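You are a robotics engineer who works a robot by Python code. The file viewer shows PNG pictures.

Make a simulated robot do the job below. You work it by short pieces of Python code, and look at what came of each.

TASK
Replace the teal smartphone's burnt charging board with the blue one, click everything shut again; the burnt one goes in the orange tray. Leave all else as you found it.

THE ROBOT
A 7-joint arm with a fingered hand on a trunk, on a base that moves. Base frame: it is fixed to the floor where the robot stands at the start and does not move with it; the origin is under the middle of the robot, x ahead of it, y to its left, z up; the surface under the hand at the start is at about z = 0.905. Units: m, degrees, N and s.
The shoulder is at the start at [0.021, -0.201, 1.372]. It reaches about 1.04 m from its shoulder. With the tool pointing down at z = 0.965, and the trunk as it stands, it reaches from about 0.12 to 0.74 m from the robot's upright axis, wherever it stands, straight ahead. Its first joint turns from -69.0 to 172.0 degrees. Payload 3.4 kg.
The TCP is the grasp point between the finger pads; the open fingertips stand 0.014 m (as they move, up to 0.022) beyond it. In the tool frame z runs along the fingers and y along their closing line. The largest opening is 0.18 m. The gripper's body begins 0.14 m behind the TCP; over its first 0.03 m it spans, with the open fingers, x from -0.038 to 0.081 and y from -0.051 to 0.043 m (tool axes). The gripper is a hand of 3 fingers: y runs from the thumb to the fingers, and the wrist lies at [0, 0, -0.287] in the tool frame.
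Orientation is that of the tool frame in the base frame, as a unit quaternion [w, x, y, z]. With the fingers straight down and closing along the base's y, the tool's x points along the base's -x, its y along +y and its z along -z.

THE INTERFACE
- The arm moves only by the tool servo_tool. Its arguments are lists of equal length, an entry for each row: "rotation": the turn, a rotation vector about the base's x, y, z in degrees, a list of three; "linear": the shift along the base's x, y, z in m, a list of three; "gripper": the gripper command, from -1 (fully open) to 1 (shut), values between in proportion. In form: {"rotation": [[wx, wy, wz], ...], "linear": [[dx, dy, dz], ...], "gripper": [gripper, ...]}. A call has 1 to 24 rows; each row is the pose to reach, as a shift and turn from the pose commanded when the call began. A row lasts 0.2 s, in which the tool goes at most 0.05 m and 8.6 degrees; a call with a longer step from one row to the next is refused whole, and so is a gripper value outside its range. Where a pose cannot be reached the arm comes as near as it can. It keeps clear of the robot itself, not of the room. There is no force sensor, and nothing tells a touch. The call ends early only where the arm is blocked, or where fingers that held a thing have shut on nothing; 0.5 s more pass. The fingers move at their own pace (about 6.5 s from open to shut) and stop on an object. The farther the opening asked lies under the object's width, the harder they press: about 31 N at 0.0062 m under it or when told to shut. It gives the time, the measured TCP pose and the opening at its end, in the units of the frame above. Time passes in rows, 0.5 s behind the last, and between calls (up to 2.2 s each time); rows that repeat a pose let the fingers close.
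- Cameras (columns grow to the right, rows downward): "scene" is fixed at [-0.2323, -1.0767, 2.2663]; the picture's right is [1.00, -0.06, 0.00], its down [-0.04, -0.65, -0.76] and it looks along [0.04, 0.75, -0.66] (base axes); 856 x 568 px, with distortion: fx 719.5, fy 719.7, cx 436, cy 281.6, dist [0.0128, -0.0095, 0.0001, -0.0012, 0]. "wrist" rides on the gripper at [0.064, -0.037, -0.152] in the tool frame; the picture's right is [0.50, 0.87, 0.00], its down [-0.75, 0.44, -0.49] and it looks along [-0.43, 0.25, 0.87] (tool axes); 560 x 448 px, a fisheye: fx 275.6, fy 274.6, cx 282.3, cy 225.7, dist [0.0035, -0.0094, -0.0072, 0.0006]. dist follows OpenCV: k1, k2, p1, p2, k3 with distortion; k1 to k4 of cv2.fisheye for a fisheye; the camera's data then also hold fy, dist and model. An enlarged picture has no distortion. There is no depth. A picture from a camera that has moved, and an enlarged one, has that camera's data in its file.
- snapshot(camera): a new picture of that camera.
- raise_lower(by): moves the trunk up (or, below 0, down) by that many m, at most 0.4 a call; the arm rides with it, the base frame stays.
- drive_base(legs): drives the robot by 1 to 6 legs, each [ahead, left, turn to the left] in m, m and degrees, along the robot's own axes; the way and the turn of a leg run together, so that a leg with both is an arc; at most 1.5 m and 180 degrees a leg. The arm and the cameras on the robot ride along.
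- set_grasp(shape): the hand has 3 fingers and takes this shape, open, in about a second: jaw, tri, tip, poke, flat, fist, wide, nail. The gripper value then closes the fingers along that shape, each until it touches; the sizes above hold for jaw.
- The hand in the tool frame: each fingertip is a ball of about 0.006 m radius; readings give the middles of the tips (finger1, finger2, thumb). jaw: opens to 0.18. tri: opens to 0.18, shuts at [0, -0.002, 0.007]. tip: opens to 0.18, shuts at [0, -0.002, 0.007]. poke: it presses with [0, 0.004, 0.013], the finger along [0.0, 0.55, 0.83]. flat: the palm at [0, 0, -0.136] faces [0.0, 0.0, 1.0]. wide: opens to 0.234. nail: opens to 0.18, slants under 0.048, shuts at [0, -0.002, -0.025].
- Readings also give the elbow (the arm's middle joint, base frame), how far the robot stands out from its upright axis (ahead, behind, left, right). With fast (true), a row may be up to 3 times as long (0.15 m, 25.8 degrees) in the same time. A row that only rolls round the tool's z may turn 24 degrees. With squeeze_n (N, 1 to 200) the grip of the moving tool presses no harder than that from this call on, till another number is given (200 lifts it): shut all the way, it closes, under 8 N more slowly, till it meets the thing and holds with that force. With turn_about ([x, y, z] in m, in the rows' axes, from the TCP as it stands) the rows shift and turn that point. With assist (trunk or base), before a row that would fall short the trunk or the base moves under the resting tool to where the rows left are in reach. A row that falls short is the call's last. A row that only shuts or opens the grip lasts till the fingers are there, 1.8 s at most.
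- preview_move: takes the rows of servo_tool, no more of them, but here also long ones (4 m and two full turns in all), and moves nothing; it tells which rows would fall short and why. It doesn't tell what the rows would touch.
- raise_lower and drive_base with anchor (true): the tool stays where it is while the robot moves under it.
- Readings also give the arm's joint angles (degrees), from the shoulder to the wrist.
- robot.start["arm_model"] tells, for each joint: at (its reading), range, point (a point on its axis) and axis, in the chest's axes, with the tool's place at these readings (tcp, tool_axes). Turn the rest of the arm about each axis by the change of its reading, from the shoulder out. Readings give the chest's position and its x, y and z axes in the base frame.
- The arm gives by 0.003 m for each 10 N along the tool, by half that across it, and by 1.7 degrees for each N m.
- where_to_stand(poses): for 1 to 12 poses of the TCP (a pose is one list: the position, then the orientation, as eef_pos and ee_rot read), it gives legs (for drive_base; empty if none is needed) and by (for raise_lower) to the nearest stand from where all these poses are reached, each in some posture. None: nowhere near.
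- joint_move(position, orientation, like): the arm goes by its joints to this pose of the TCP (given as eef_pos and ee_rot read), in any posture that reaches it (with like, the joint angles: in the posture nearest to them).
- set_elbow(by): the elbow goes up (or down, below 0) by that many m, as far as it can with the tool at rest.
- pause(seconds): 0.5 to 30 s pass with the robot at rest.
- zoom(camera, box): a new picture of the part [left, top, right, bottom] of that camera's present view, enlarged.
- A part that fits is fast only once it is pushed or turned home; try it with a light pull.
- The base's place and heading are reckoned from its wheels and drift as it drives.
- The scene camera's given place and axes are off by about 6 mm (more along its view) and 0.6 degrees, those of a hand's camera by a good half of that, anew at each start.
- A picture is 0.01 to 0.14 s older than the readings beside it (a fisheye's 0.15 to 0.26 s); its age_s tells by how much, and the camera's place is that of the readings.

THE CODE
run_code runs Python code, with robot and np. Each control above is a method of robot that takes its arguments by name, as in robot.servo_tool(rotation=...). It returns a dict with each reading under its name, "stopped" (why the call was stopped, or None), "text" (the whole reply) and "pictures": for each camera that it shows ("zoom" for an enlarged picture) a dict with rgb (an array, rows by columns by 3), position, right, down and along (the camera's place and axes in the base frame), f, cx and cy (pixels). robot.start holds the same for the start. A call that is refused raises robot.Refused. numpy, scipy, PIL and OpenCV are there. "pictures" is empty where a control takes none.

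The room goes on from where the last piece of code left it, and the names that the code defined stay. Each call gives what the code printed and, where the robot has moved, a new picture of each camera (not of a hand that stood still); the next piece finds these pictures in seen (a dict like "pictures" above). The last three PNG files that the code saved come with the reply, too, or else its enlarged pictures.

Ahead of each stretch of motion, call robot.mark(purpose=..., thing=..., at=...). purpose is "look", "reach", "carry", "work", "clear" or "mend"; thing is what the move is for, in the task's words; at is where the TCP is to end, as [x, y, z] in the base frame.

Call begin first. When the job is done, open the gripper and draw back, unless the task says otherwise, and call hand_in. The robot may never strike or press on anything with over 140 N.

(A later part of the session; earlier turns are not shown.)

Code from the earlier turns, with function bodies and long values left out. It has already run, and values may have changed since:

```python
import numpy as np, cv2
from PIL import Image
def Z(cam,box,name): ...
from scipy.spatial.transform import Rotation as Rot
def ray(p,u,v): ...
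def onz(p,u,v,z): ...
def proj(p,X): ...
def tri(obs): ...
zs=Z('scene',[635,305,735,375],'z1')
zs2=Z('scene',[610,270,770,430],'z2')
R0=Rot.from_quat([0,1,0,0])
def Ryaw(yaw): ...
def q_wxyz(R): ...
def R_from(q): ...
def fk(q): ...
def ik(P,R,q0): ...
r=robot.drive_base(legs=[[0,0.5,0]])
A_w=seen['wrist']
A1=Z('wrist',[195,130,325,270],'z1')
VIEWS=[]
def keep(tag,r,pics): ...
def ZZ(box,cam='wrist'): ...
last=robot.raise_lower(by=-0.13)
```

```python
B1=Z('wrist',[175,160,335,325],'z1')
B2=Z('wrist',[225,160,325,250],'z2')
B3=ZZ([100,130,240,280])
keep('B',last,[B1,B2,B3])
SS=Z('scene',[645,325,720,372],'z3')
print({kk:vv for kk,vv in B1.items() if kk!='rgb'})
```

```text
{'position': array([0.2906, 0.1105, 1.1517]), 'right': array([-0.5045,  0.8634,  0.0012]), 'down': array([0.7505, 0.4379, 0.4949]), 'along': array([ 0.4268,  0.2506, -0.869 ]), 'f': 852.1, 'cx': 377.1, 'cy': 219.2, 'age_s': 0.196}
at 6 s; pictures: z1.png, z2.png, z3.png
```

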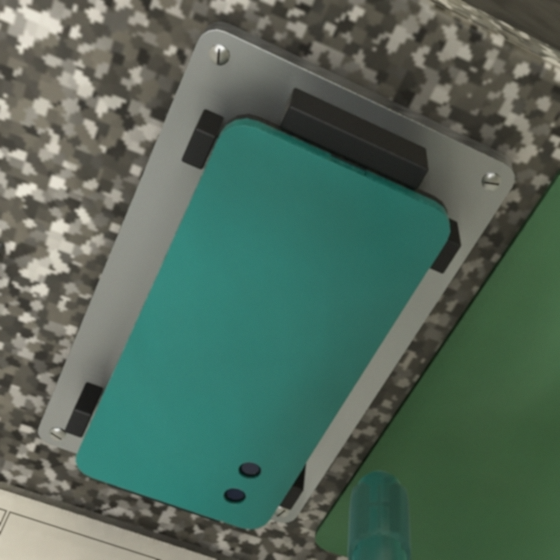

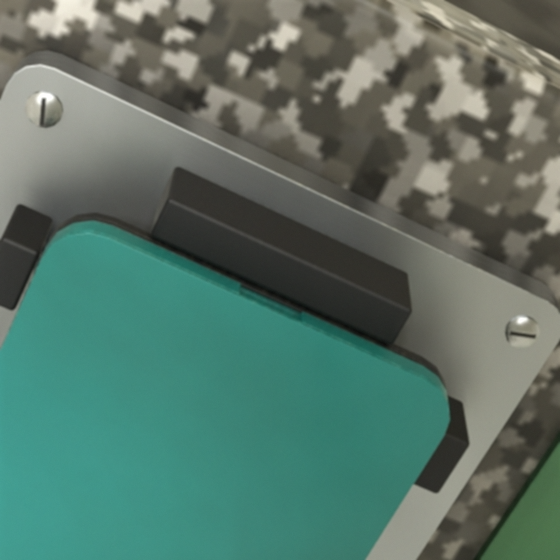

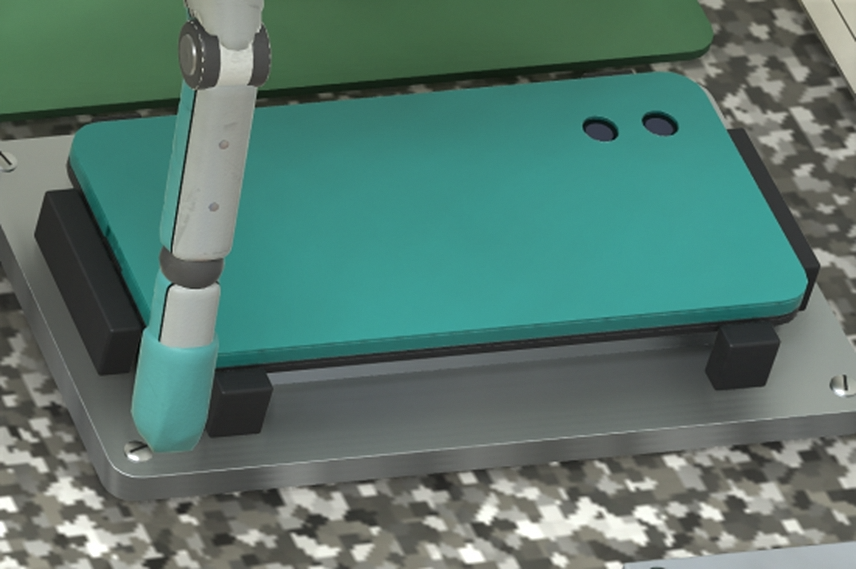

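```python
for a,b in [((243,69),(220,55)),((469,181),(491,179)),((90,425),(58,433)),((262,448),(250,470)),((248,474),(235,496))]:
    print(tri([(A1,*a),(B1,*b)]))
CP=np.array(last['eef_pos']); CR=Ryaw(0.3); CG=-1.0
def g_of(o): return float(1-2*o/0.18)
def yaw_of(r):
    e=(R_from(r['ee_rot'])*R0.inv()).as_euler('zyx',degrees=True); return e
def show(r):
    print('t',r['t'],'stopped',r['stopped'],'pos',r['eef_pos'],'cmd',CP,'ypr',yaw_of(r).round(2),'open',r['opening'],'\n tips',r['fingertips'],'\n q',r['joint angles'])
LOG=[]
def send(Ps,Rs,Gs,**kw):
    global CP,CR,CG,last
    i=0
    while i<len(Ps):
        j=min(i+24,len(Ps))
        r=robot.servo_tool(rotation=[[float(x) for x in (R*CR.inv()).as_rotvec(degrees=True)] for R in Rs[i:j]],linear=[[float(x) for x in (P-CP)] for P in Ps[i:j]],gripper=[float(g) for g in Gs[i:j]],**kw)
        last=r
        if r['stopped']:
            print('STOPPED',r['text']); CP=np.array(r['eef_pos']); CR=R_from(r['ee_rot']); CG=Gs[j-1]; return r
        CP=np.array(Ps[j-1],float);CR=Rs[j-1];CG=Gs[j-1];i=j
    LOG.append((CP.copy(),CR,np.array(r['eef_pos']),r['ee_rot']))
    show(r); return r
def path(way,R=None,g=None,v=0.03,w=7.0,n=None,hold=0,gfirst=True,rspan=(0,1)):
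    """smooth path through waypoints; v = peak m per row"""
    pts=np.array([CP]+[np.array(x,float) for x in way])
    for _ in range(3):
        if len(pts)>2:
            new=[pts[0]]
            for k in range(len(pts)-1):
                a,b=pts[k],pts[k+1];L=np.linalg.norm(b-a);c=min(0.25,0.015/max(L,1e-9))
                if k>0:new.append(a+(b-a)*c)
                if k<len(pts)-2:new.append(b-(b-a)*c)
            pts=np.array(new+[pts[-1]])
    s=np.r_[0,np.cumsum(np.linalg.norm(np.diff(pts,axis=0),axis=1))]
    R=CR if R is None else R
    rv=(R*CR.inv()).as_rotvec(degrees=True)
    if n is None: n=int(max(2,np.ceil(1.5*s[-1]/v),np.ceil(1.5*np.linalg.norm(rv)/w/(rspan[1]-rspan[0]))))
    u=np.arange(1,n+1)/n; e=u*u*(3-2*u)
    Ps=[np.array([np.interp(x*s[-1],s,pts[:,k]) for k in range(3)]) for x in e] if s[-1]>0 else [CP.copy()]*n
    Rs=[Rot.from_rotvec(rv*np.clip((x-rspan[0])/(rspan[1]-rspan[0]),0,1),degrees=True)*CR for x in e]
    g=CG if g is None else g
    Gs=[g if gfirst else CG+(g-CG)*x for x in u]
    return Ps+[Ps[-1]]*hold,Rs+[Rs[-1]]*hold,Gs+[g]*hold
def go(way,R=None,g=None,sq=None,**k):
    Ps,Rs,Gs=path(way,R,g,**k)
    return send(Ps,Rs,Gs,**({} if sq is None else {'squeeze_n':sq}))
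robot.mark(purpose='reach',thing="the teal smartphone's back cover",at=[0.461,0.178,0.975])
r=go([[0.461,0.178,0.975]],Ryaw(3.6),g_of(0.125),n=10)
```

```text
(array([0.3808, 0.113 , 0.9198]), [np.float64(0.0007643623316974778), np.float64(0.0007643623316975003)])
(array([0.378 , 0.2047, 0.9096]), [np.float64(0.000683344969564647), np.float64(0.0006833449695646294)])
(array([0.5415, 0.1229, 0.9191]), [np.float64(0.0008485189499552159), np.float64(0.0008485189499552232)])
(array([0.5055, 0.1859, 0.9364]), [np.float64(0.0008226584456703286), np.float64(0.0008226584456702601)])
(array([0.5189, 0.1866, 0.9372]), [np.float64(0.0007634041030857027), np.float64(0.0007634041030856506)])
t 9.1 stopped None pos [0.4597, 0.1812, 0.9746] cmd [0.461 0.178 0.975] ypr [ 3.44  0.34 -0.01] open 0.125 
 tips [[0.0595, 0.0338, 0.0066], [-0.0598, 0.0341, 0.0072], [-0.0011, -0.0685, 0.0081]] 
 q [-31.9, 131.2, 15.9, 108.7, -62.3, 58.7, 115.7]
at 9 s; pictures: scene, wrist
```

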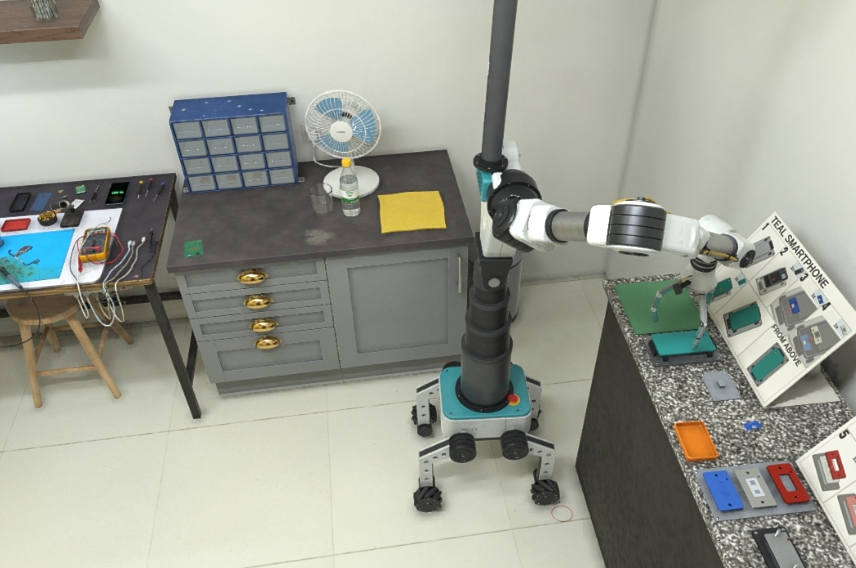

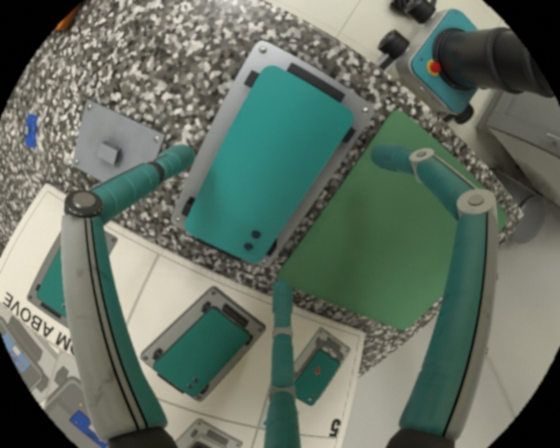

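```python
C1=Z('wrist',[160,35,385,275],'z1')
C2=ZZ([70,60,220,200]); C3=ZZ([140,0,290,130]); C4=ZZ([140,180,300,300]); C5=ZZ([270,0,420,140])
keep('C',last,[C1,C2,C3,C4,C5])
SC=Z('scene',[635,290,735,372],'z2')
print(last['text'])
```

```text
t: 9.1
eef_pos: [0.4597, 0.1812, 0.9746]
ee_rot: [-0.003, -0.03, 1.0, 0.0]
opening: 0.125
shape: jaw
fingertips: [[0.0595, 0.0338, 0.0066], [-0.0598, 0.0341, 0.0072], [-0.0011, -0.0685, 0.0081]]
joint angles: [-31.9, 131.2, 15.9, 108.7, -62.3, 58.7, 115.7]
elbow: [0.203, 0.0004, 1.4367]
joints allow a turn about the tool's z of: [70.0, -290.0]
trunk travel left (down, up): [-0.347, 0.195]
robot x, y, heading: [-0.0005, 0.4872, -0.1]
stands out: [0.549, 0.257, 0.257, 0.577]
chest position: [0.014, 0.48, 1.2405]
chest axes: [[0.9992, 0.0035, -0.0403], [-0.0033, 1.0, 0.005], [0.0403, -0.0048, 0.9992]]
at 9 s; pictures: z1.png, z2.png
```

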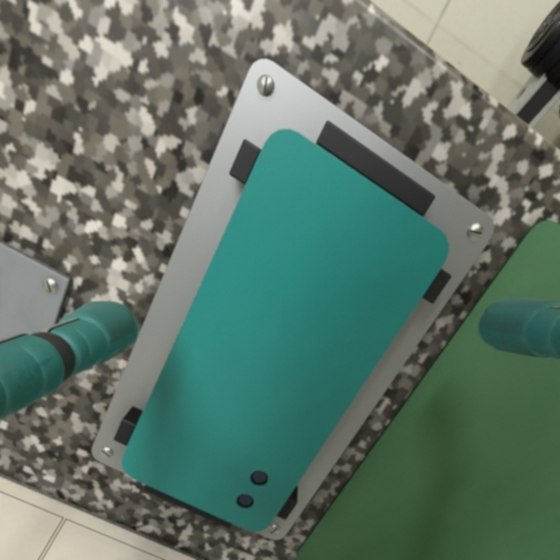

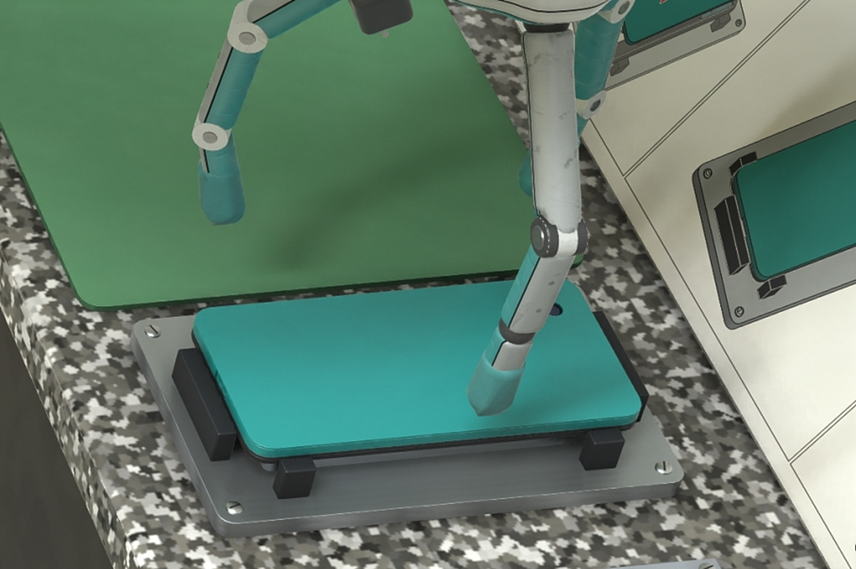

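```python
from scipy.optimize import least_squares
ZT=0.905
X0,X1,Y0,Y1,RES=0.32,0.66,-0.22,0.47,0.00025
def ortho(p,z=ZT,box=(X0,X1,Y0,Y1),res=RES):
    # picture: up = +x, left = +y
    xs=box[1]-(np.arange(int(round((box[1]-box[0])/res)))+.5)*res
    ys=box[3]-(np.arange(int(round((box[3]-box[2])/res)))+.5)*res
    XX,YY=np.meshgrid(xs,ys,indexing='ij')
    W=np.stack([XX.ravel(),YY.ravel(),np.full(XX.size,z)],-1)
    uv=proj(p,W).reshape(XX.shape+(2,)).astype(np.float32)
    fr=((W-p['position'])@p['along']).reshape(XX.shape)>0.02
    h,w=p['rgb'].shape[:2]
    m=fr&(uv[...,0]>1)&(uv[...,0]<w-2)&(uv[...,1]>1)&(uv[...,1]<h-2)
    uv[~m]=-10
    return cv2.remap(p['rgb'],uv[...,0],uv[...,1],cv2.INTER_CUBIC),m
def camR(p):
    M=np.array([p['right'],p['down'],p['along']],float).T
    U,_,Vt=np.linalg.svd(M); return Rot.from_matrix(U@Vt)
def withpose(p,pose):
    q=dict(p); M=pose[1].as_matrix(); q['position']=np.array(pose[0]); q['right'],q['down'],q['along']=M[:,0],M[:,1],M[:,2]; return q
def bearing(p,uv):
    return np.array([np.array([p['right'],p['down'],p['along']])@ray(p,*x)[1] for x in uv])
# scene reference pictures
SP=[ZZ(b,'scene') for b in ([640,345,750,420],[660,395,790,470],[700,370,820,450])]+[zs2,zs]
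VS=dict(tag='S',pics=SP)
for V in VIEWS+[VS]:
    V['prior']=(np.array(V['pics'][0]['position'],float),camR(V['pics'][0])); V['pose']=V['prior']
def mosaic(V,z=ZT,box=(X0,X1,Y0,Y1),res=RES):
    out=None
    for p in sorted(V['pics'],key=lambda p:p['f']):
        im,m=ortho(withpose(p,V['pose']),z,box,res)
        if out is None: out=np.zeros_like(im);M=np.zeros_like(m)
        out[m]=im[m];M|=m
    return out,M
ims=[mosaic(V)[0] for V in [VS]+VIEWS]
Image.fromarray(cv2.resize(np.vstack([np.hstack(ims[:2]),np.hstack(ims[2:])]),None,fx=0.3,fy=0.3,interpolation=cv2.INTER_AREA)).save('o.png')
```

```text
at 9 s; pictures: o.png
```

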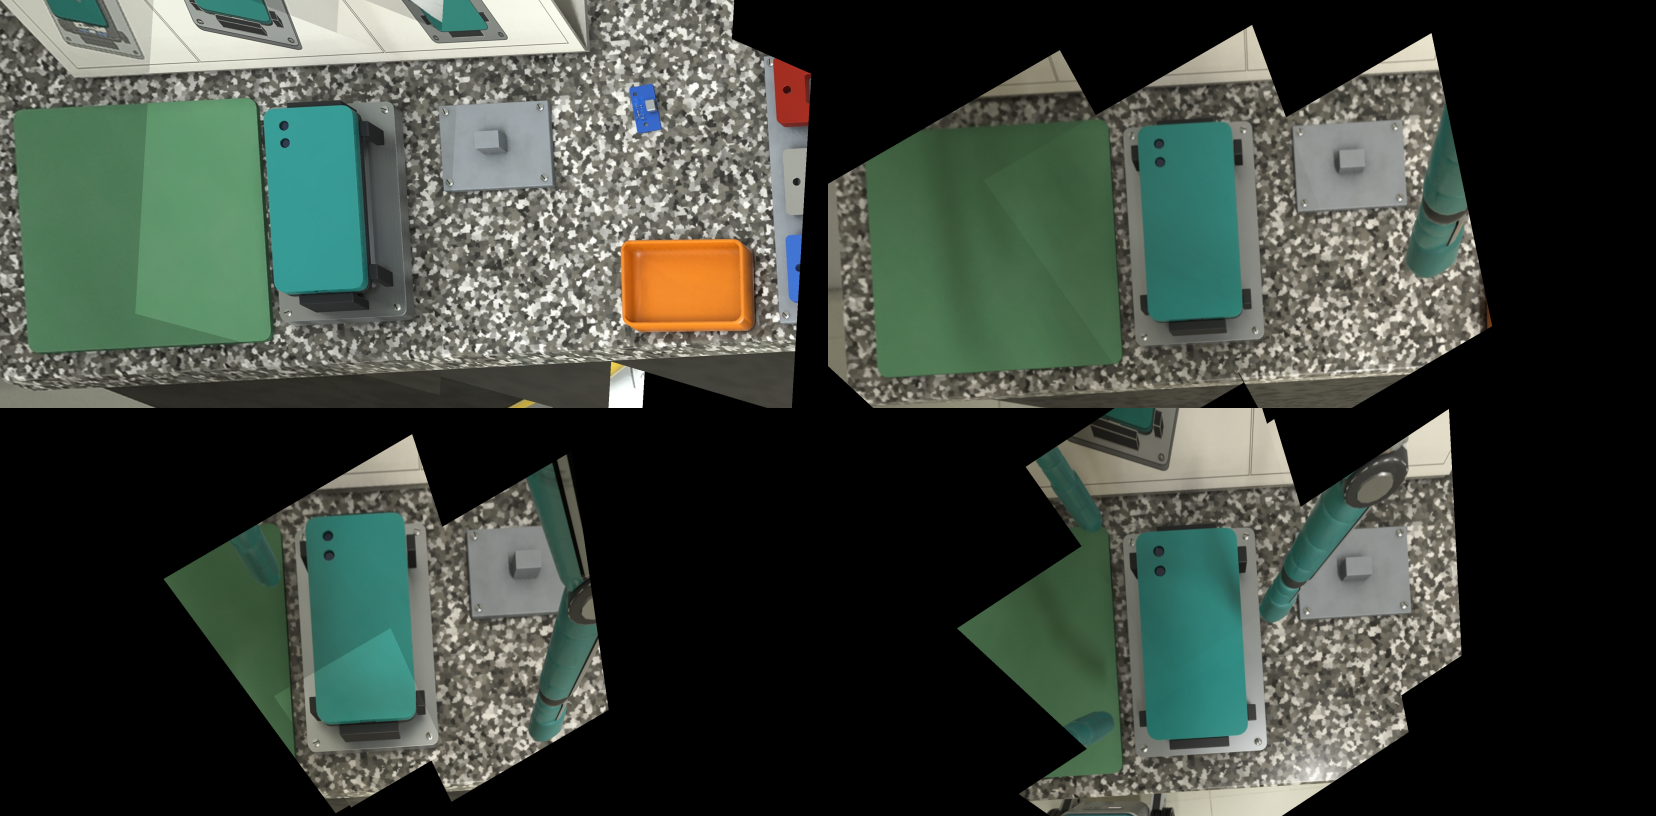

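```python
REF,REFM=mosaic(VS); REFpose=VS['pose']
mk=np.zeros(REFM.shape,np.uint8)
def poly(pts,val): cv2.fillPoly(mk,[(np.array(pts)/0.3).astype(np.int32)],val)
poly([(5,84),(590,54),(595,5),(728,5),(728,45),(760,60),(775,338),(12,368)],1)
poly([(8,106),(262,94),(276,346),(24,357)],0);poly([(258,100),(405,97),(418,323),(270,329)],0)
poly([(436,100),(553,96),(558,190),(440,196)],0);poly([(617,235),(758,235),(760,336),(619,336)],0);poly([(625,82),(658,80),(666,133),(632,138)],0)
REFMK=(mk>0)&REFM
def gray(im):
    g=cv2.cvtColor(im,cv2.COLOR_RGB2GRAY).astype(np.float32); g=cv2.GaussianBlur(g,(0,0),1.5); return g-cv2.GaussianBlur(g,(0,0),14)
REFG=gray(REF)
def pix2w(r,c): return np.array([X1-(r+.5)*RES,Y1-(c+.5)*RES,ZT])
def w2pix(W): return ((X1-W[0])/RES-.5,(Y1-W[1])/RES-.5)
def cam_dir(pose,W):
    d=pose[1].inv().apply(np.array(W)-pose[0]); return d/np.linalg.norm(d,axis=-1,keepdims=True)
def hit(pose,b,z=ZT):
    d=pose[1].apply(b); return pose[0]+d*((z-pose[0][2])/d[:,2])[:,None]
def match(V,search=24,H=24,step=28,off=(0,0),thr=0.8):
    im,m=mosaic(V);G=gray(im);out=[]
    for r in range(H,REFG.shape[0]-H,step):
        for c in range(H,REFG.shape[1]-H,step):
            if not REFMK[r-H:r+H+1,c-H:c+H+1].all():continue
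            r2,c2=r+off[0],c+off[1];E=H+search
            if r2-E<0 or c2-E<0 or r2+E>=G.shape[0] or c2+E>=G.shape[1] or not m[r2-H:r2+H+1,c2-H:c2+H+1].all():continue
            s=cv2.matchTemplate(G[r2-E:r2+E+1,c2-E:c2+E+1],REFG[r-H:r+H+1,c-H:c+H+1],cv2.TM_CCOEFF_NORMED)
            i,j=np.unravel_index(s.argmax(),s.shape)
            if s[i,j]<thr or i in(0,2*search) or j in (0,2*search):continue
            di=.5*(s[i-1,j]-s[i+1,j])/(s[i-1,j]-2*s[i,j]+s[i+1,j]);dj=.5*(s[i,j-1]-s[i,j+1])/(s[i,j-1]-2*s[i,j]+s[i,j+1])
            out.append((pix2w(r,c),pix2w(r2+i+di-search,c2+j+dj-search)))
    a=np.array([o[0] for o in out]);b=np.array([o[1] for o in out])
    V['bs']=cam_dir(REFpose,a);V['bv']=cam_dir(V['pose'],b)
    return len(out),np.median(b-a,0)
def pert(pose,x): return (pose[0]+x[:3],Rot.from_rotvec(x[3:6])*pose[1])
def BA(views):
    def res(x):
        ps=pert(VS['prior'],x[:6]);out=[x[:3]/0.012,x[3:6]/0.012]
        for k,V in enumerate(views):
            xv=x[6+6*k:12+6*k];pv=pert(V['prior'],xv)
            out.append(((hit(ps,V['bs'])-hit(pv,V['bv']))[:,:2]/0.0001).ravel())
            out+= [xv[:3]/0.003,xv[3:]/0.006]
        return np.concatenate(out)
    s=least_squares(res,np.zeros(6+6*len(views)),loss='soft_l1',x_scale=0.001)
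    x=s.x;VS['pose']=pert(VS['prior'],x[:6]);print('scene',x[:3],np.degrees(x[3:6]))
    for k,V in enumerate(views):
        xv=x[6+6*k:12+6*k];V['pose']=pert(V['prior'],xv)
        e=np.linalg.norm(hit(VS['pose'],V['bs'])-hit(V['pose'],V['bv']),axis=1)
        print(V['tag'],xv[:3],np.degrees(xv[3:]),'n',len(e),'med mm',np.median(e)*1000)
for V in VIEWS: print(match(V,search=45,off=(68,40),thr=0.7))
BA(VIEWS)
def remake_ref():
    global REF,REFM,REFMK,REFG,REFpose
    src=np.float32([[0,0],[2000,0],[2000,1300],[0,1300]])
    W=hit(VS['pose'],cam_dir(REFpose,np.array([pix2w(r,c) for c,r in src])))
    Hm=cv2.getPerspectiveTransform(src,np.float32([w2pix(w)[::-1] for w in W]))
    m=cv2.warpPerspective(REFMK.astype(np.uint8),Hm,REFMK.shape[::-1])>0
    REF,REFM=mosaic(VS);REFpose=VS['pose'];REFMK=m&REFM;REFG=gray(REF)
remake_ref()
for V in VIEWS: print(match(V,search=6))
BA(VIEWS); remake_ref()
```

```text
(482, array([-0.0167, -0.0179,  0.    ]))
(269, array([-0.016 , -0.0197,  0.    ]))
(448, array([-0.0165, -0.0195,  0.    ]))
scene [ 0.059   0.1103 -0.1293] [-0.3257  0.6325  0.3255]
A [ 0.0009 -0.     -0.0411] [-0.1955  0.013  -0.047 ] n 482 med mm 0.02971441275532167
B [ 0.0014  0.0015 -0.0276] [-0.2458  0.1625 -0.1327] n 269 med mm 0.03631925945132726
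C [-0.0101 -0.003  -0.0258] [-0.165   0.1742 -0.0129] n 448 med mm 0.027851875462145827
(346, array([0., 0., 0.]))
(179, array([-0., -0.,  0.]))
(307, array([0., 0., 0.]))
scene [ 0.0076 -0.0071  0.0043] [-0.3219  0.6399  0.3235]
A [-0.0001 -0.0002 -0.0048] [-0.2191  0.0194 -0.0578] n 346 med mm 0.02459699276170808
B [ 0.0004  0.0013 -0.0038] [-0.2557  0.1801 -0.1427] n 179 med mm 0.027478048013954533
C [-0.0007 -0.0006 -0.0045] [-0.1664  0.1765 -0.0191] n 307 med mm 0.021771057587346623
at 9 s; pictures: none, as the robot has not moved
```

```python
def BA(views):
    h0=VS['prior'][0][2]-ZT
    def res(x):
        ps=pert(VS['prior'],x[:6]);out=[x[:3]/0.008,x[3:6]/0.012];sc=(ps[0][2]-ZT)/h0
        com=x[-6:];out+=[com[:3]/0.003,com[3:]/0.006]
        for k,V in enumerate(views):
            xv=x[6+6*k:12+6*k];pv=pert(V['prior'],xv)
            out.append(((hit(ps,V['bs'])-hit(pv,V['bv']))[:,:2]/0.0001/sc).ravel())
            Rt=R_from(V['rot'])
            out+= [(xv[:3]-Rt.apply(com[:3]))/0.0008,(xv[3:]-Rt.apply(com[3:]))/0.0015]
        return np.concatenate(out)
    s=least_squares(res,np.zeros(12+6*len(views)),loss='soft_l1',x_scale=0.001)
    x=s.x;VS['pose']=pert(VS['prior'],x[:6]);print('scene',x[:3],np.degrees(x[3:6]),'common',x[-6:-3],np.degrees(x[-3:]))
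    for k,V in enumerate(views):
        xv=x[6+6*k:12+6*k];V['pose']=pert(V['prior'],xv)
        e=np.linalg.norm(hit(VS['pose'],V['bs'])-hit(V['pose'],V['bv']),axis=1)
        print(V['tag'],xv[:3],np.degrees(xv[3:]),'n',len(e),'med mm',np.median(e)*1000)
BA(VIEWS); remake_ref()
VA,VB,VC=VIEWS
wp=lambda V,p: withpose(p,V['pose'])
for a,b,c,s in [((243,69),(220,55),(266,85),(137,451)),((469,181),(491,179),(476,231),(3,160)),((90,425),(58,433),(107,451),(843,384)),((262,448),(250,470),(259,478),(600,128.5)),((248,474),(235,496),(245,501),(660,123.5))]:
    X,e=tri([(wp(VA,A1),*a),(wp(VB,B1),*b),(wp(VC,C1),*c),(wp(VS,SS),*s)]);print(X,np.array(e)*1000)
def save(im,name,f=1):
    if f!=1: im=cv2.resize(im,None,fx=f,fy=f,interpolation=cv2.INTER_CUBIC if f>1 else cv2.INTER_AREA)
    Image.fromarray(im).save(name+'.png')
def circ(im,p,X,rad,col=(255,0,0)):
    d=X-p['position'];d/=np.linalg.norm(d);a=np.cross(d,[0.3,0.2,1]);a/=np.linalg.norm(a);b=np.cross(d,a)
    t=np.linspace(0,2*np.pi,60);uv=proj(p,X+rad*(np.outer(np.cos(t),a)+np.outer(np.sin(t),b)))
    cv2.polylines(im,[(uv*16).astype(np.int32)],True,col,1,cv2.LINE_AA,4)
# nominal hand-eye from the readings
hs=[];hr=[]
for V in VIEWS:
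    Rt=R_from(V['rot']);hs.append(Rt.inv().apply(V['prior'][0]-V['pos']));hr.append((Rt.inv()*V['prior'][1]).as_quat())
print(hs)
HP=np.mean(hs,0);HR=Rot.from_quat(hr).mean()
def toolpose(V):
    Rt=V['pose'][1]*HR.inv(); return V['pose'][0]-Rt.apply(HP),Rt
tp=toolpose(VC);print(tp[0],(tp[1]*R0.inv()).as_euler('zyx',degrees=True))
T=[ZZ([355,125,425,190]),ZZ([250,265,320,330]),ZZ([145,125,215,190])]
ims=[]
for p in T:
    im=p['rgb'].copy()
    for t in VC['tips']: circ(im,wp(VC,p),tp[0]+tp[1].apply(t),0.006)
    ims.append(im)
save(np.hstack(ims),'t')
im=SC['rgb'].copy()
for t in VC['tips']: circ(im,wp(VS,SC),tp[0]+tp[1].apply(t),0.006)
save(im,'s',1.5)
```

```text
scene [ 0.004  -0.0073  0.0068] [-0.3211  0.6403  0.2377] common [0.0008 0.0011 0.0038] [0.2052 0.1391 0.1523]
A [-0.0009  0.001  -0.0041] [-0.2192  0.0216 -0.144 ] n 346 med mm 0.024643344075245405
B [-0.0005  0.0025 -0.0034] [-0.2535  0.1786 -0.2276] n 179 med mm 0.027173794307657158
C [-0.0013  0.0005 -0.0041] [-0.167   0.177  -0.1054] n 307 med mm 0.022036860867745534
[0.3806 0.1131 0.9135] [0.2393 0.1826 0.0808 0.1513]
[0.375  0.2025 0.9137] [0.3188 0.4358 0.417  0.4014]
[0.5419 0.1226 0.9134] [0.3806 0.0745 0.3236 0.4643]
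[0.5038 0.1854 0.9332] [0.1564 0.0086 0.1597 0.036 ]
[0.5178 0.1863 0.9331] [0.1607 0.1429 0.0973 0.0584]
[array([ 0.0641, -0.0375, -0.1525]), array([ 0.0659, -0.0377, -0.1525]), array([ 0.0652, -0.0376, -0.1528])]
[0.4582 0.1811 0.9706] [ 3.3357  0.3723 -0.2088]
at 9 s; pictures: t.png, s.png
```

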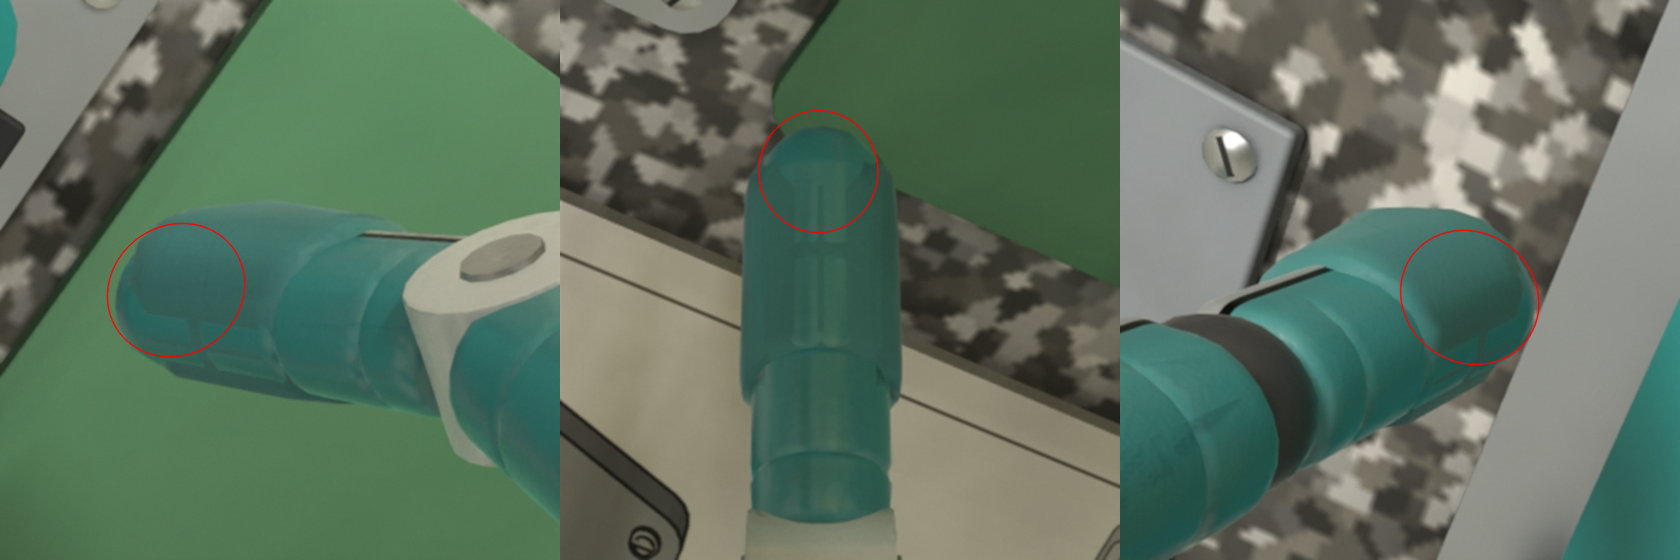

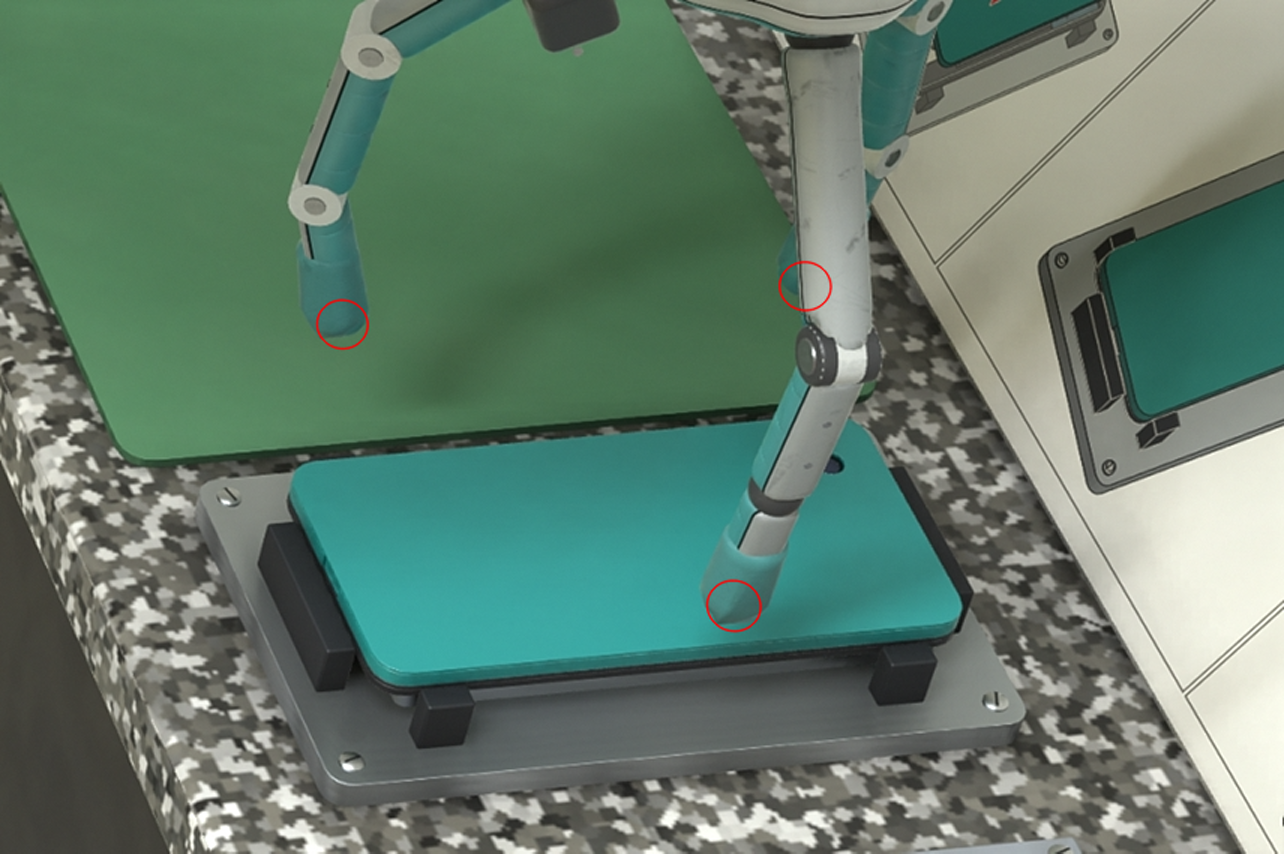

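```python
def grid(im,box,res,step=0.01,col=(255,255,0)):
    im=im.copy();ov=im.copy()
    for x in np.arange(np.ceil(box[0]/step)*step,box[1],step):
        r=int(round((box[1]-x)/res-.5));cv2.line(ov,(0,r),(im.shape[1],r),col,1);cv2.putText(im,'%.0f'%(x*1000),(0,r-2),0,0.4,(255,0,0),1)
    for y in np.arange(np.ceil(box[2]/step)*step,box[3],step):
        c=int(round((box[3]-y)/res-.5));cv2.line(ov,(c,0),(c,im.shape[0]),col,1);cv2.putText(im,'%.0f'%(y*1000),(c+1,12),0,0.4,(255,0,0),1)
    return cv2.addWeighted(im,0.8,ov,0.2,0)
def tealrect(V,p,z,box=(0.365,0.56,0.10,0.225),res=0.0002):
    im,m=ortho(wp(V,p),z,box,res)
    f=im.astype(float);t=((f[...,1]-f[...,0])>35).astype(np.uint8)
    n,lab=cv2.connectedComponents(cv2.morphologyEx(t,cv2.MORPH_OPEN,np.ones((5,5))))
    k=lab[lab.shape[0]//2,lab.shape[1]//2]
    (cx,cy),(w,h),a=cv2.minAreaRect(np.argwhere(lab==k)[:,::-1].astype(np.float32))
    print(V['tag'],'centre',np.array([box[1]-(cy+.5)*res,box[3]-(cx+.5)*res]),'size',round(w*res,4),round(h*res,4),'ang',round(a,2))
    return grid(im,box,res)
save(np.hstack([tealrect(VA,A1,0.9335),tealrect(VC,C1,0.9335),tealrect(VS,zs,0.9335)]),'o')
```

```text
A centre [0.4585 0.1625] size 0.1493 0.0723 ang 86.68
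C centre [0.4589 0.1623] size 0.1484 0.0724 ang 86.78
S centre [0.458  0.1606] size 0.1506 0.0762 ang 86.67
at 9 s; pictures: o.png
```

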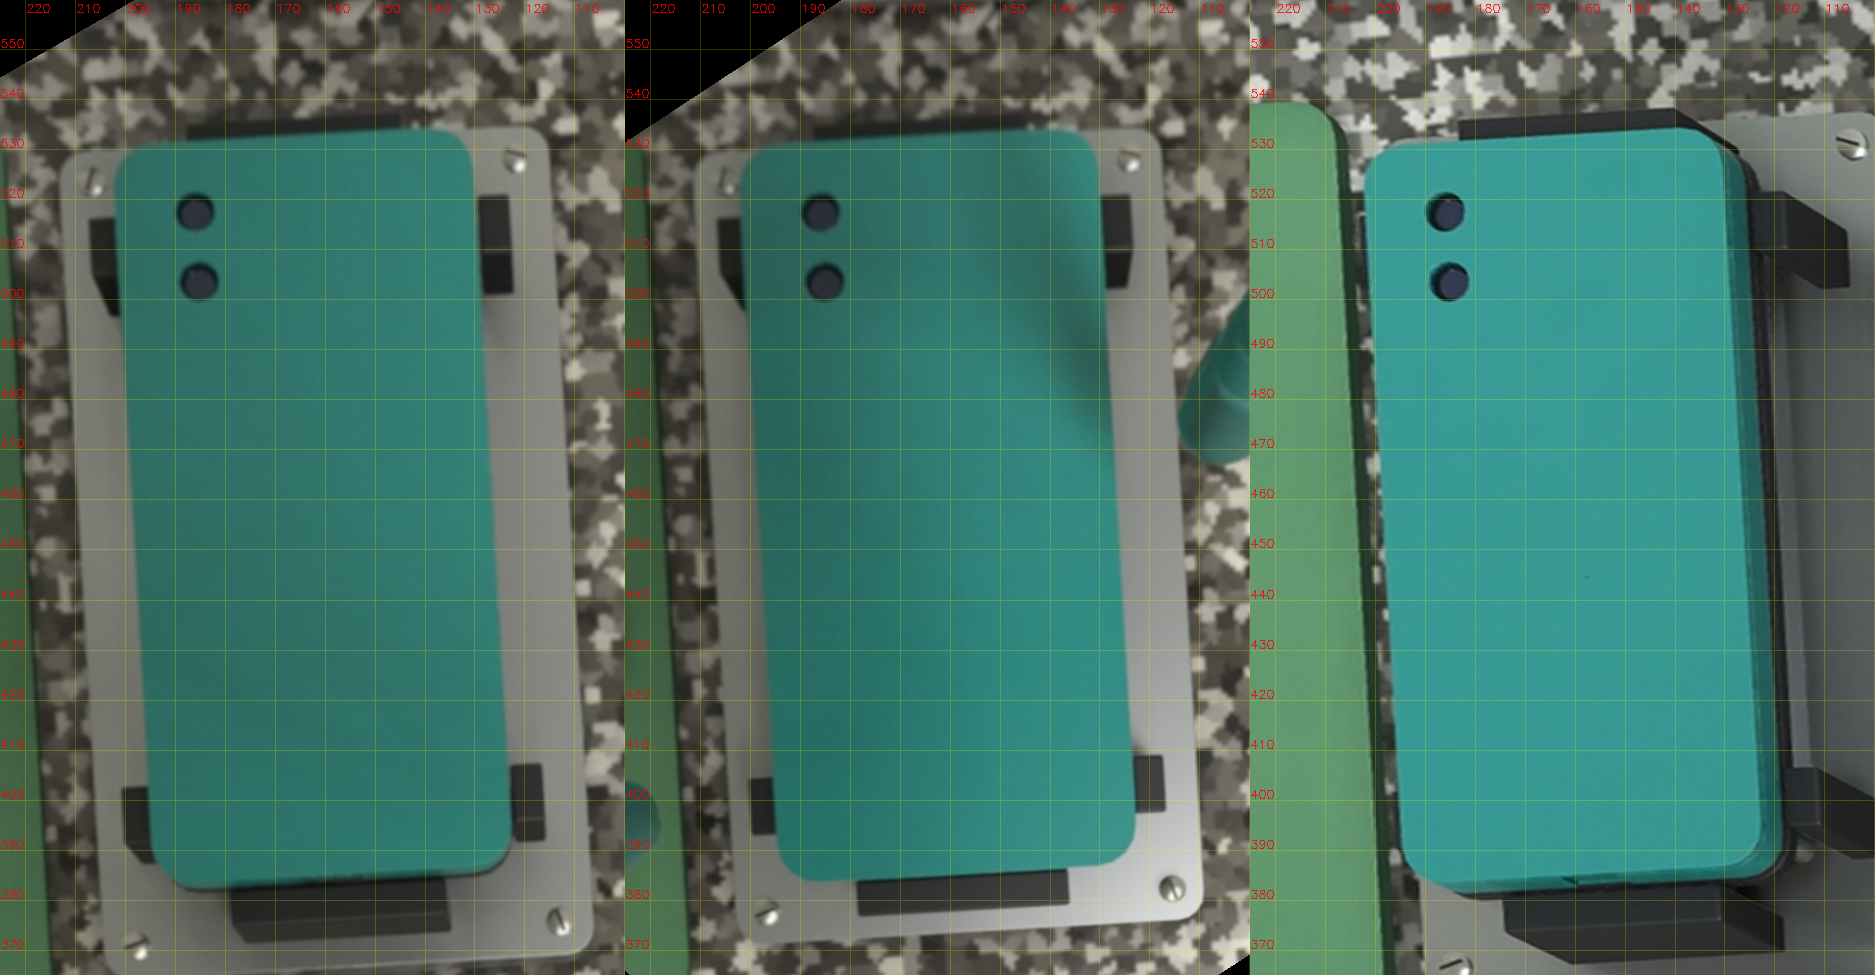

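```python
def around(cam,X,half,V=None):
    base=withpose(robot.start['pictures'][cam],(VS if cam=='scene' else V)['pose'])
    u,v=proj(base,X)[0];hw=half*(1.507 if cam=='scene' else 1)
    W,H=(856,568) if cam=='scene' else (560,448)
    return ZZ([max(0,float(u-hw)),max(0,float(v-half)),min(W,float(u+hw)),min(H,float(v+half))],cam)
ims=[]
for X in [tp[0]+tp[1].apply(VC['tips'][0])+[0,0,.012],tp[0]+tp[1].apply(VC['tips'][2])+[0,0,.012],[0.40,0.122,0.925],[0.525,0.13,0.925]]:
    p=around('scene',X,11);im=p['rgb'].copy();print(p['f'])
    for t in VC['tips']: circ(im,wp(VS,p),tp[0]+tp[1].apply(t),0.006)
    ims.append(im)
    if len(ims)==3:pb1=p
save(np.vstack([np.hstack(ims[:2]),np.hstack(ims[2:])]),'s')
```

```text
11268.9
11268.9
11268.9
11268.9
at 9 s; pictures: s.png
```

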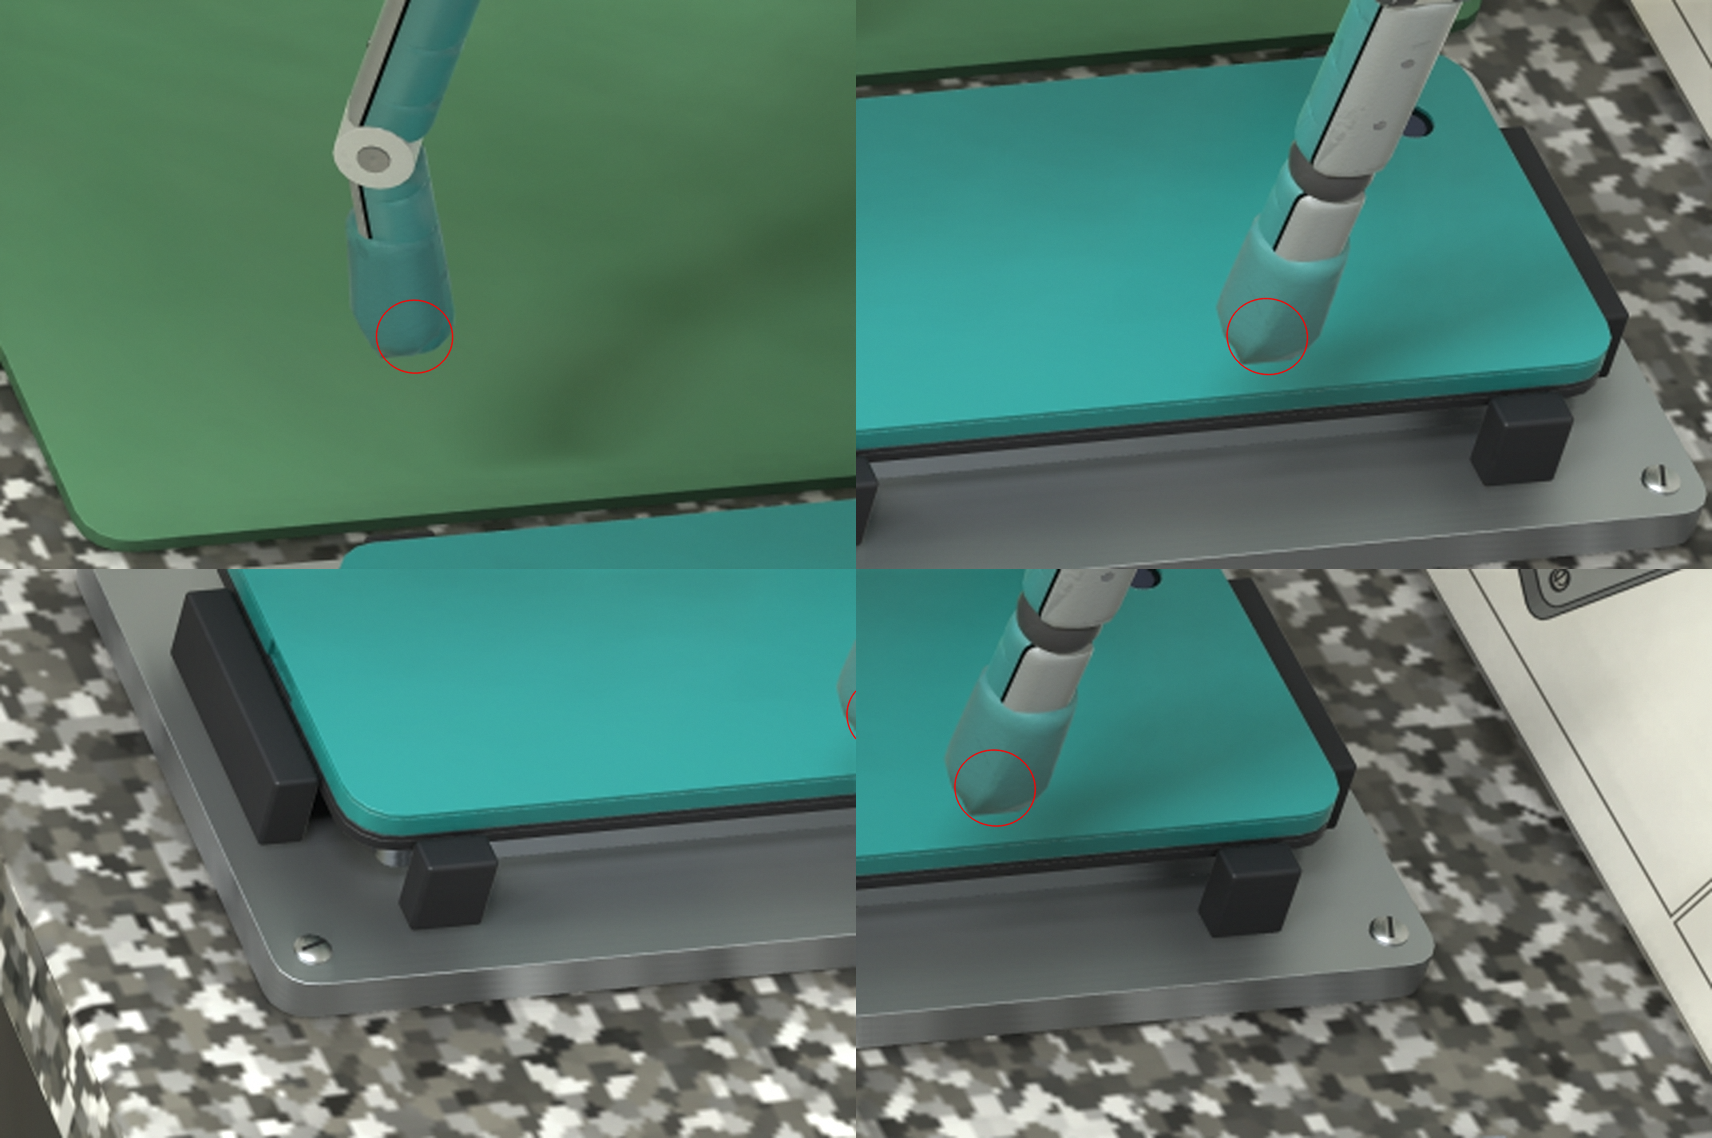

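```python
TILES=[[u,v,u+150,v+150] for v in (0,120,240) for u in (30,160,290,400)]
def loc(tag,extra=()):
    pics=[ZZ(b) for b in TILES]+list(extra)
    keep(tag,last,pics);V=VIEWS[-1]
    V['prior']=(np.array(pics[0]['position'],float),camR(pics[0]));V['pose']=(V['prior'][0]+[-0.001,0.001,-0.004],V['prior'][1])
    V['cmd']=(CP.copy(),CR)
    for s in (26,5):
        match(V,search=s,thr=0.75 if s>10 else 0.85)
        W=hit(VS['pose'],V['bs']);p0_=V['pose']
        sol=least_squares(lambda x:((W-hit(pert(p0_,x),V['bv']))[:,:2]/0.0001).ravel(),np.zeros(6),loss='soft_l1',x_scale=0.001)
        V['pose']=pert(p0_,sol.x)
    e=np.linalg.norm(W-hit(V['pose'],V['bv']),axis=1)
    tp=toolpose(V);V['tool']=tp
    print(tag,'n',len(e),'err mm',round(np.median(e)*1e3,3),'tool',tp[0],(tp[1]*R0.inv()).as_euler('zyx',degrees=True).round(2),'tool-cmd mm',((tp[0]-CP)*1e3).round(2),'rot',(tp[1]*CR.inv()).as_rotvec(degrees=True).round(2))
    return V
robot.mark(purpose='reach',thing="the teal smartphone's back cover",at=[0.4595,0.1805,0.952])
r=go([CP+[-0.0003,-0.0007,-0.023]],None,g_of(0.111),n=5)
```

```text
t 10.5 stopped None pos [0.4586, 0.1788, 0.9521] cmd [0.4607 0.1773 0.952 ] ypr [ 3.44  0.34 -0.01] open 0.111 
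 tips [[0.0547, 0.0307, 0.0071], [-0.053, 0.0309, 0.008], [-0.0003, -0.0606, 0.0079]] 
 q [-34.5, 131.5, 15.3, 108.7, -63.6, 55.8, 116.3]
at 11 s; pictures: scene, wrist
```

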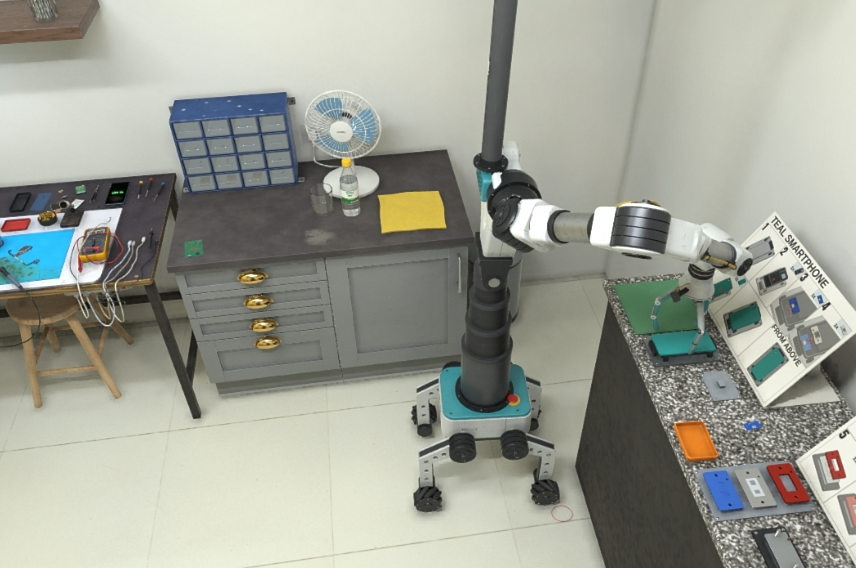

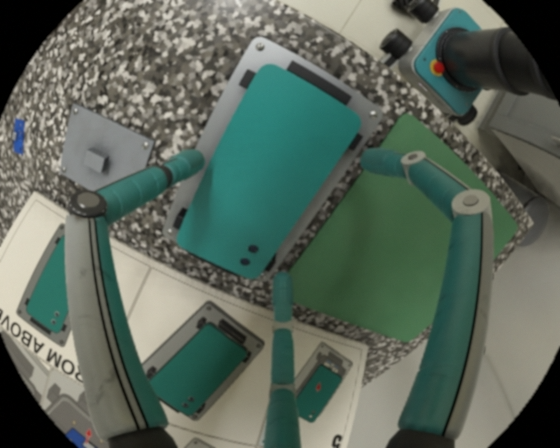

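```python
V=loc('D')
def tipviews(V,half=40,shalf=22,draw=True):
    tp=V['tool'];ims=[]
    W=[tp[0]+tp[1].apply(t) for t in V['tips']]
    for w in W:
        p=around('wrist',w,half,V);im=p['rgb'].copy()
        if draw: circ(im,wp(V,p),w,0.006)
        ims.append(im)
    save(np.hstack(ims),'t')
    p=around('scene',np.mean(W,0),shalf);im=p['rgb'].copy();V['sc']=p
    if draw:
        for w in W: circ(im,wp(VS,p),w,0.006)
    save(im,'s',1.7)
    print(np.array(W))
tipviews(V)
```

```text
D n 787 err mm 0.078 tool [0.4574 0.181  0.95  ] [ 3.39  0.36 -0.15] tool-cmd mm [-3.26  3.72 -1.95] rot [-0.15  0.36 -0.21]
[[0.401  0.2084 0.9432]
 [0.5085 0.215  0.9416]
 [0.4613 0.1205 0.9423]]
at 11 s; pictures: t.png, s.png
```

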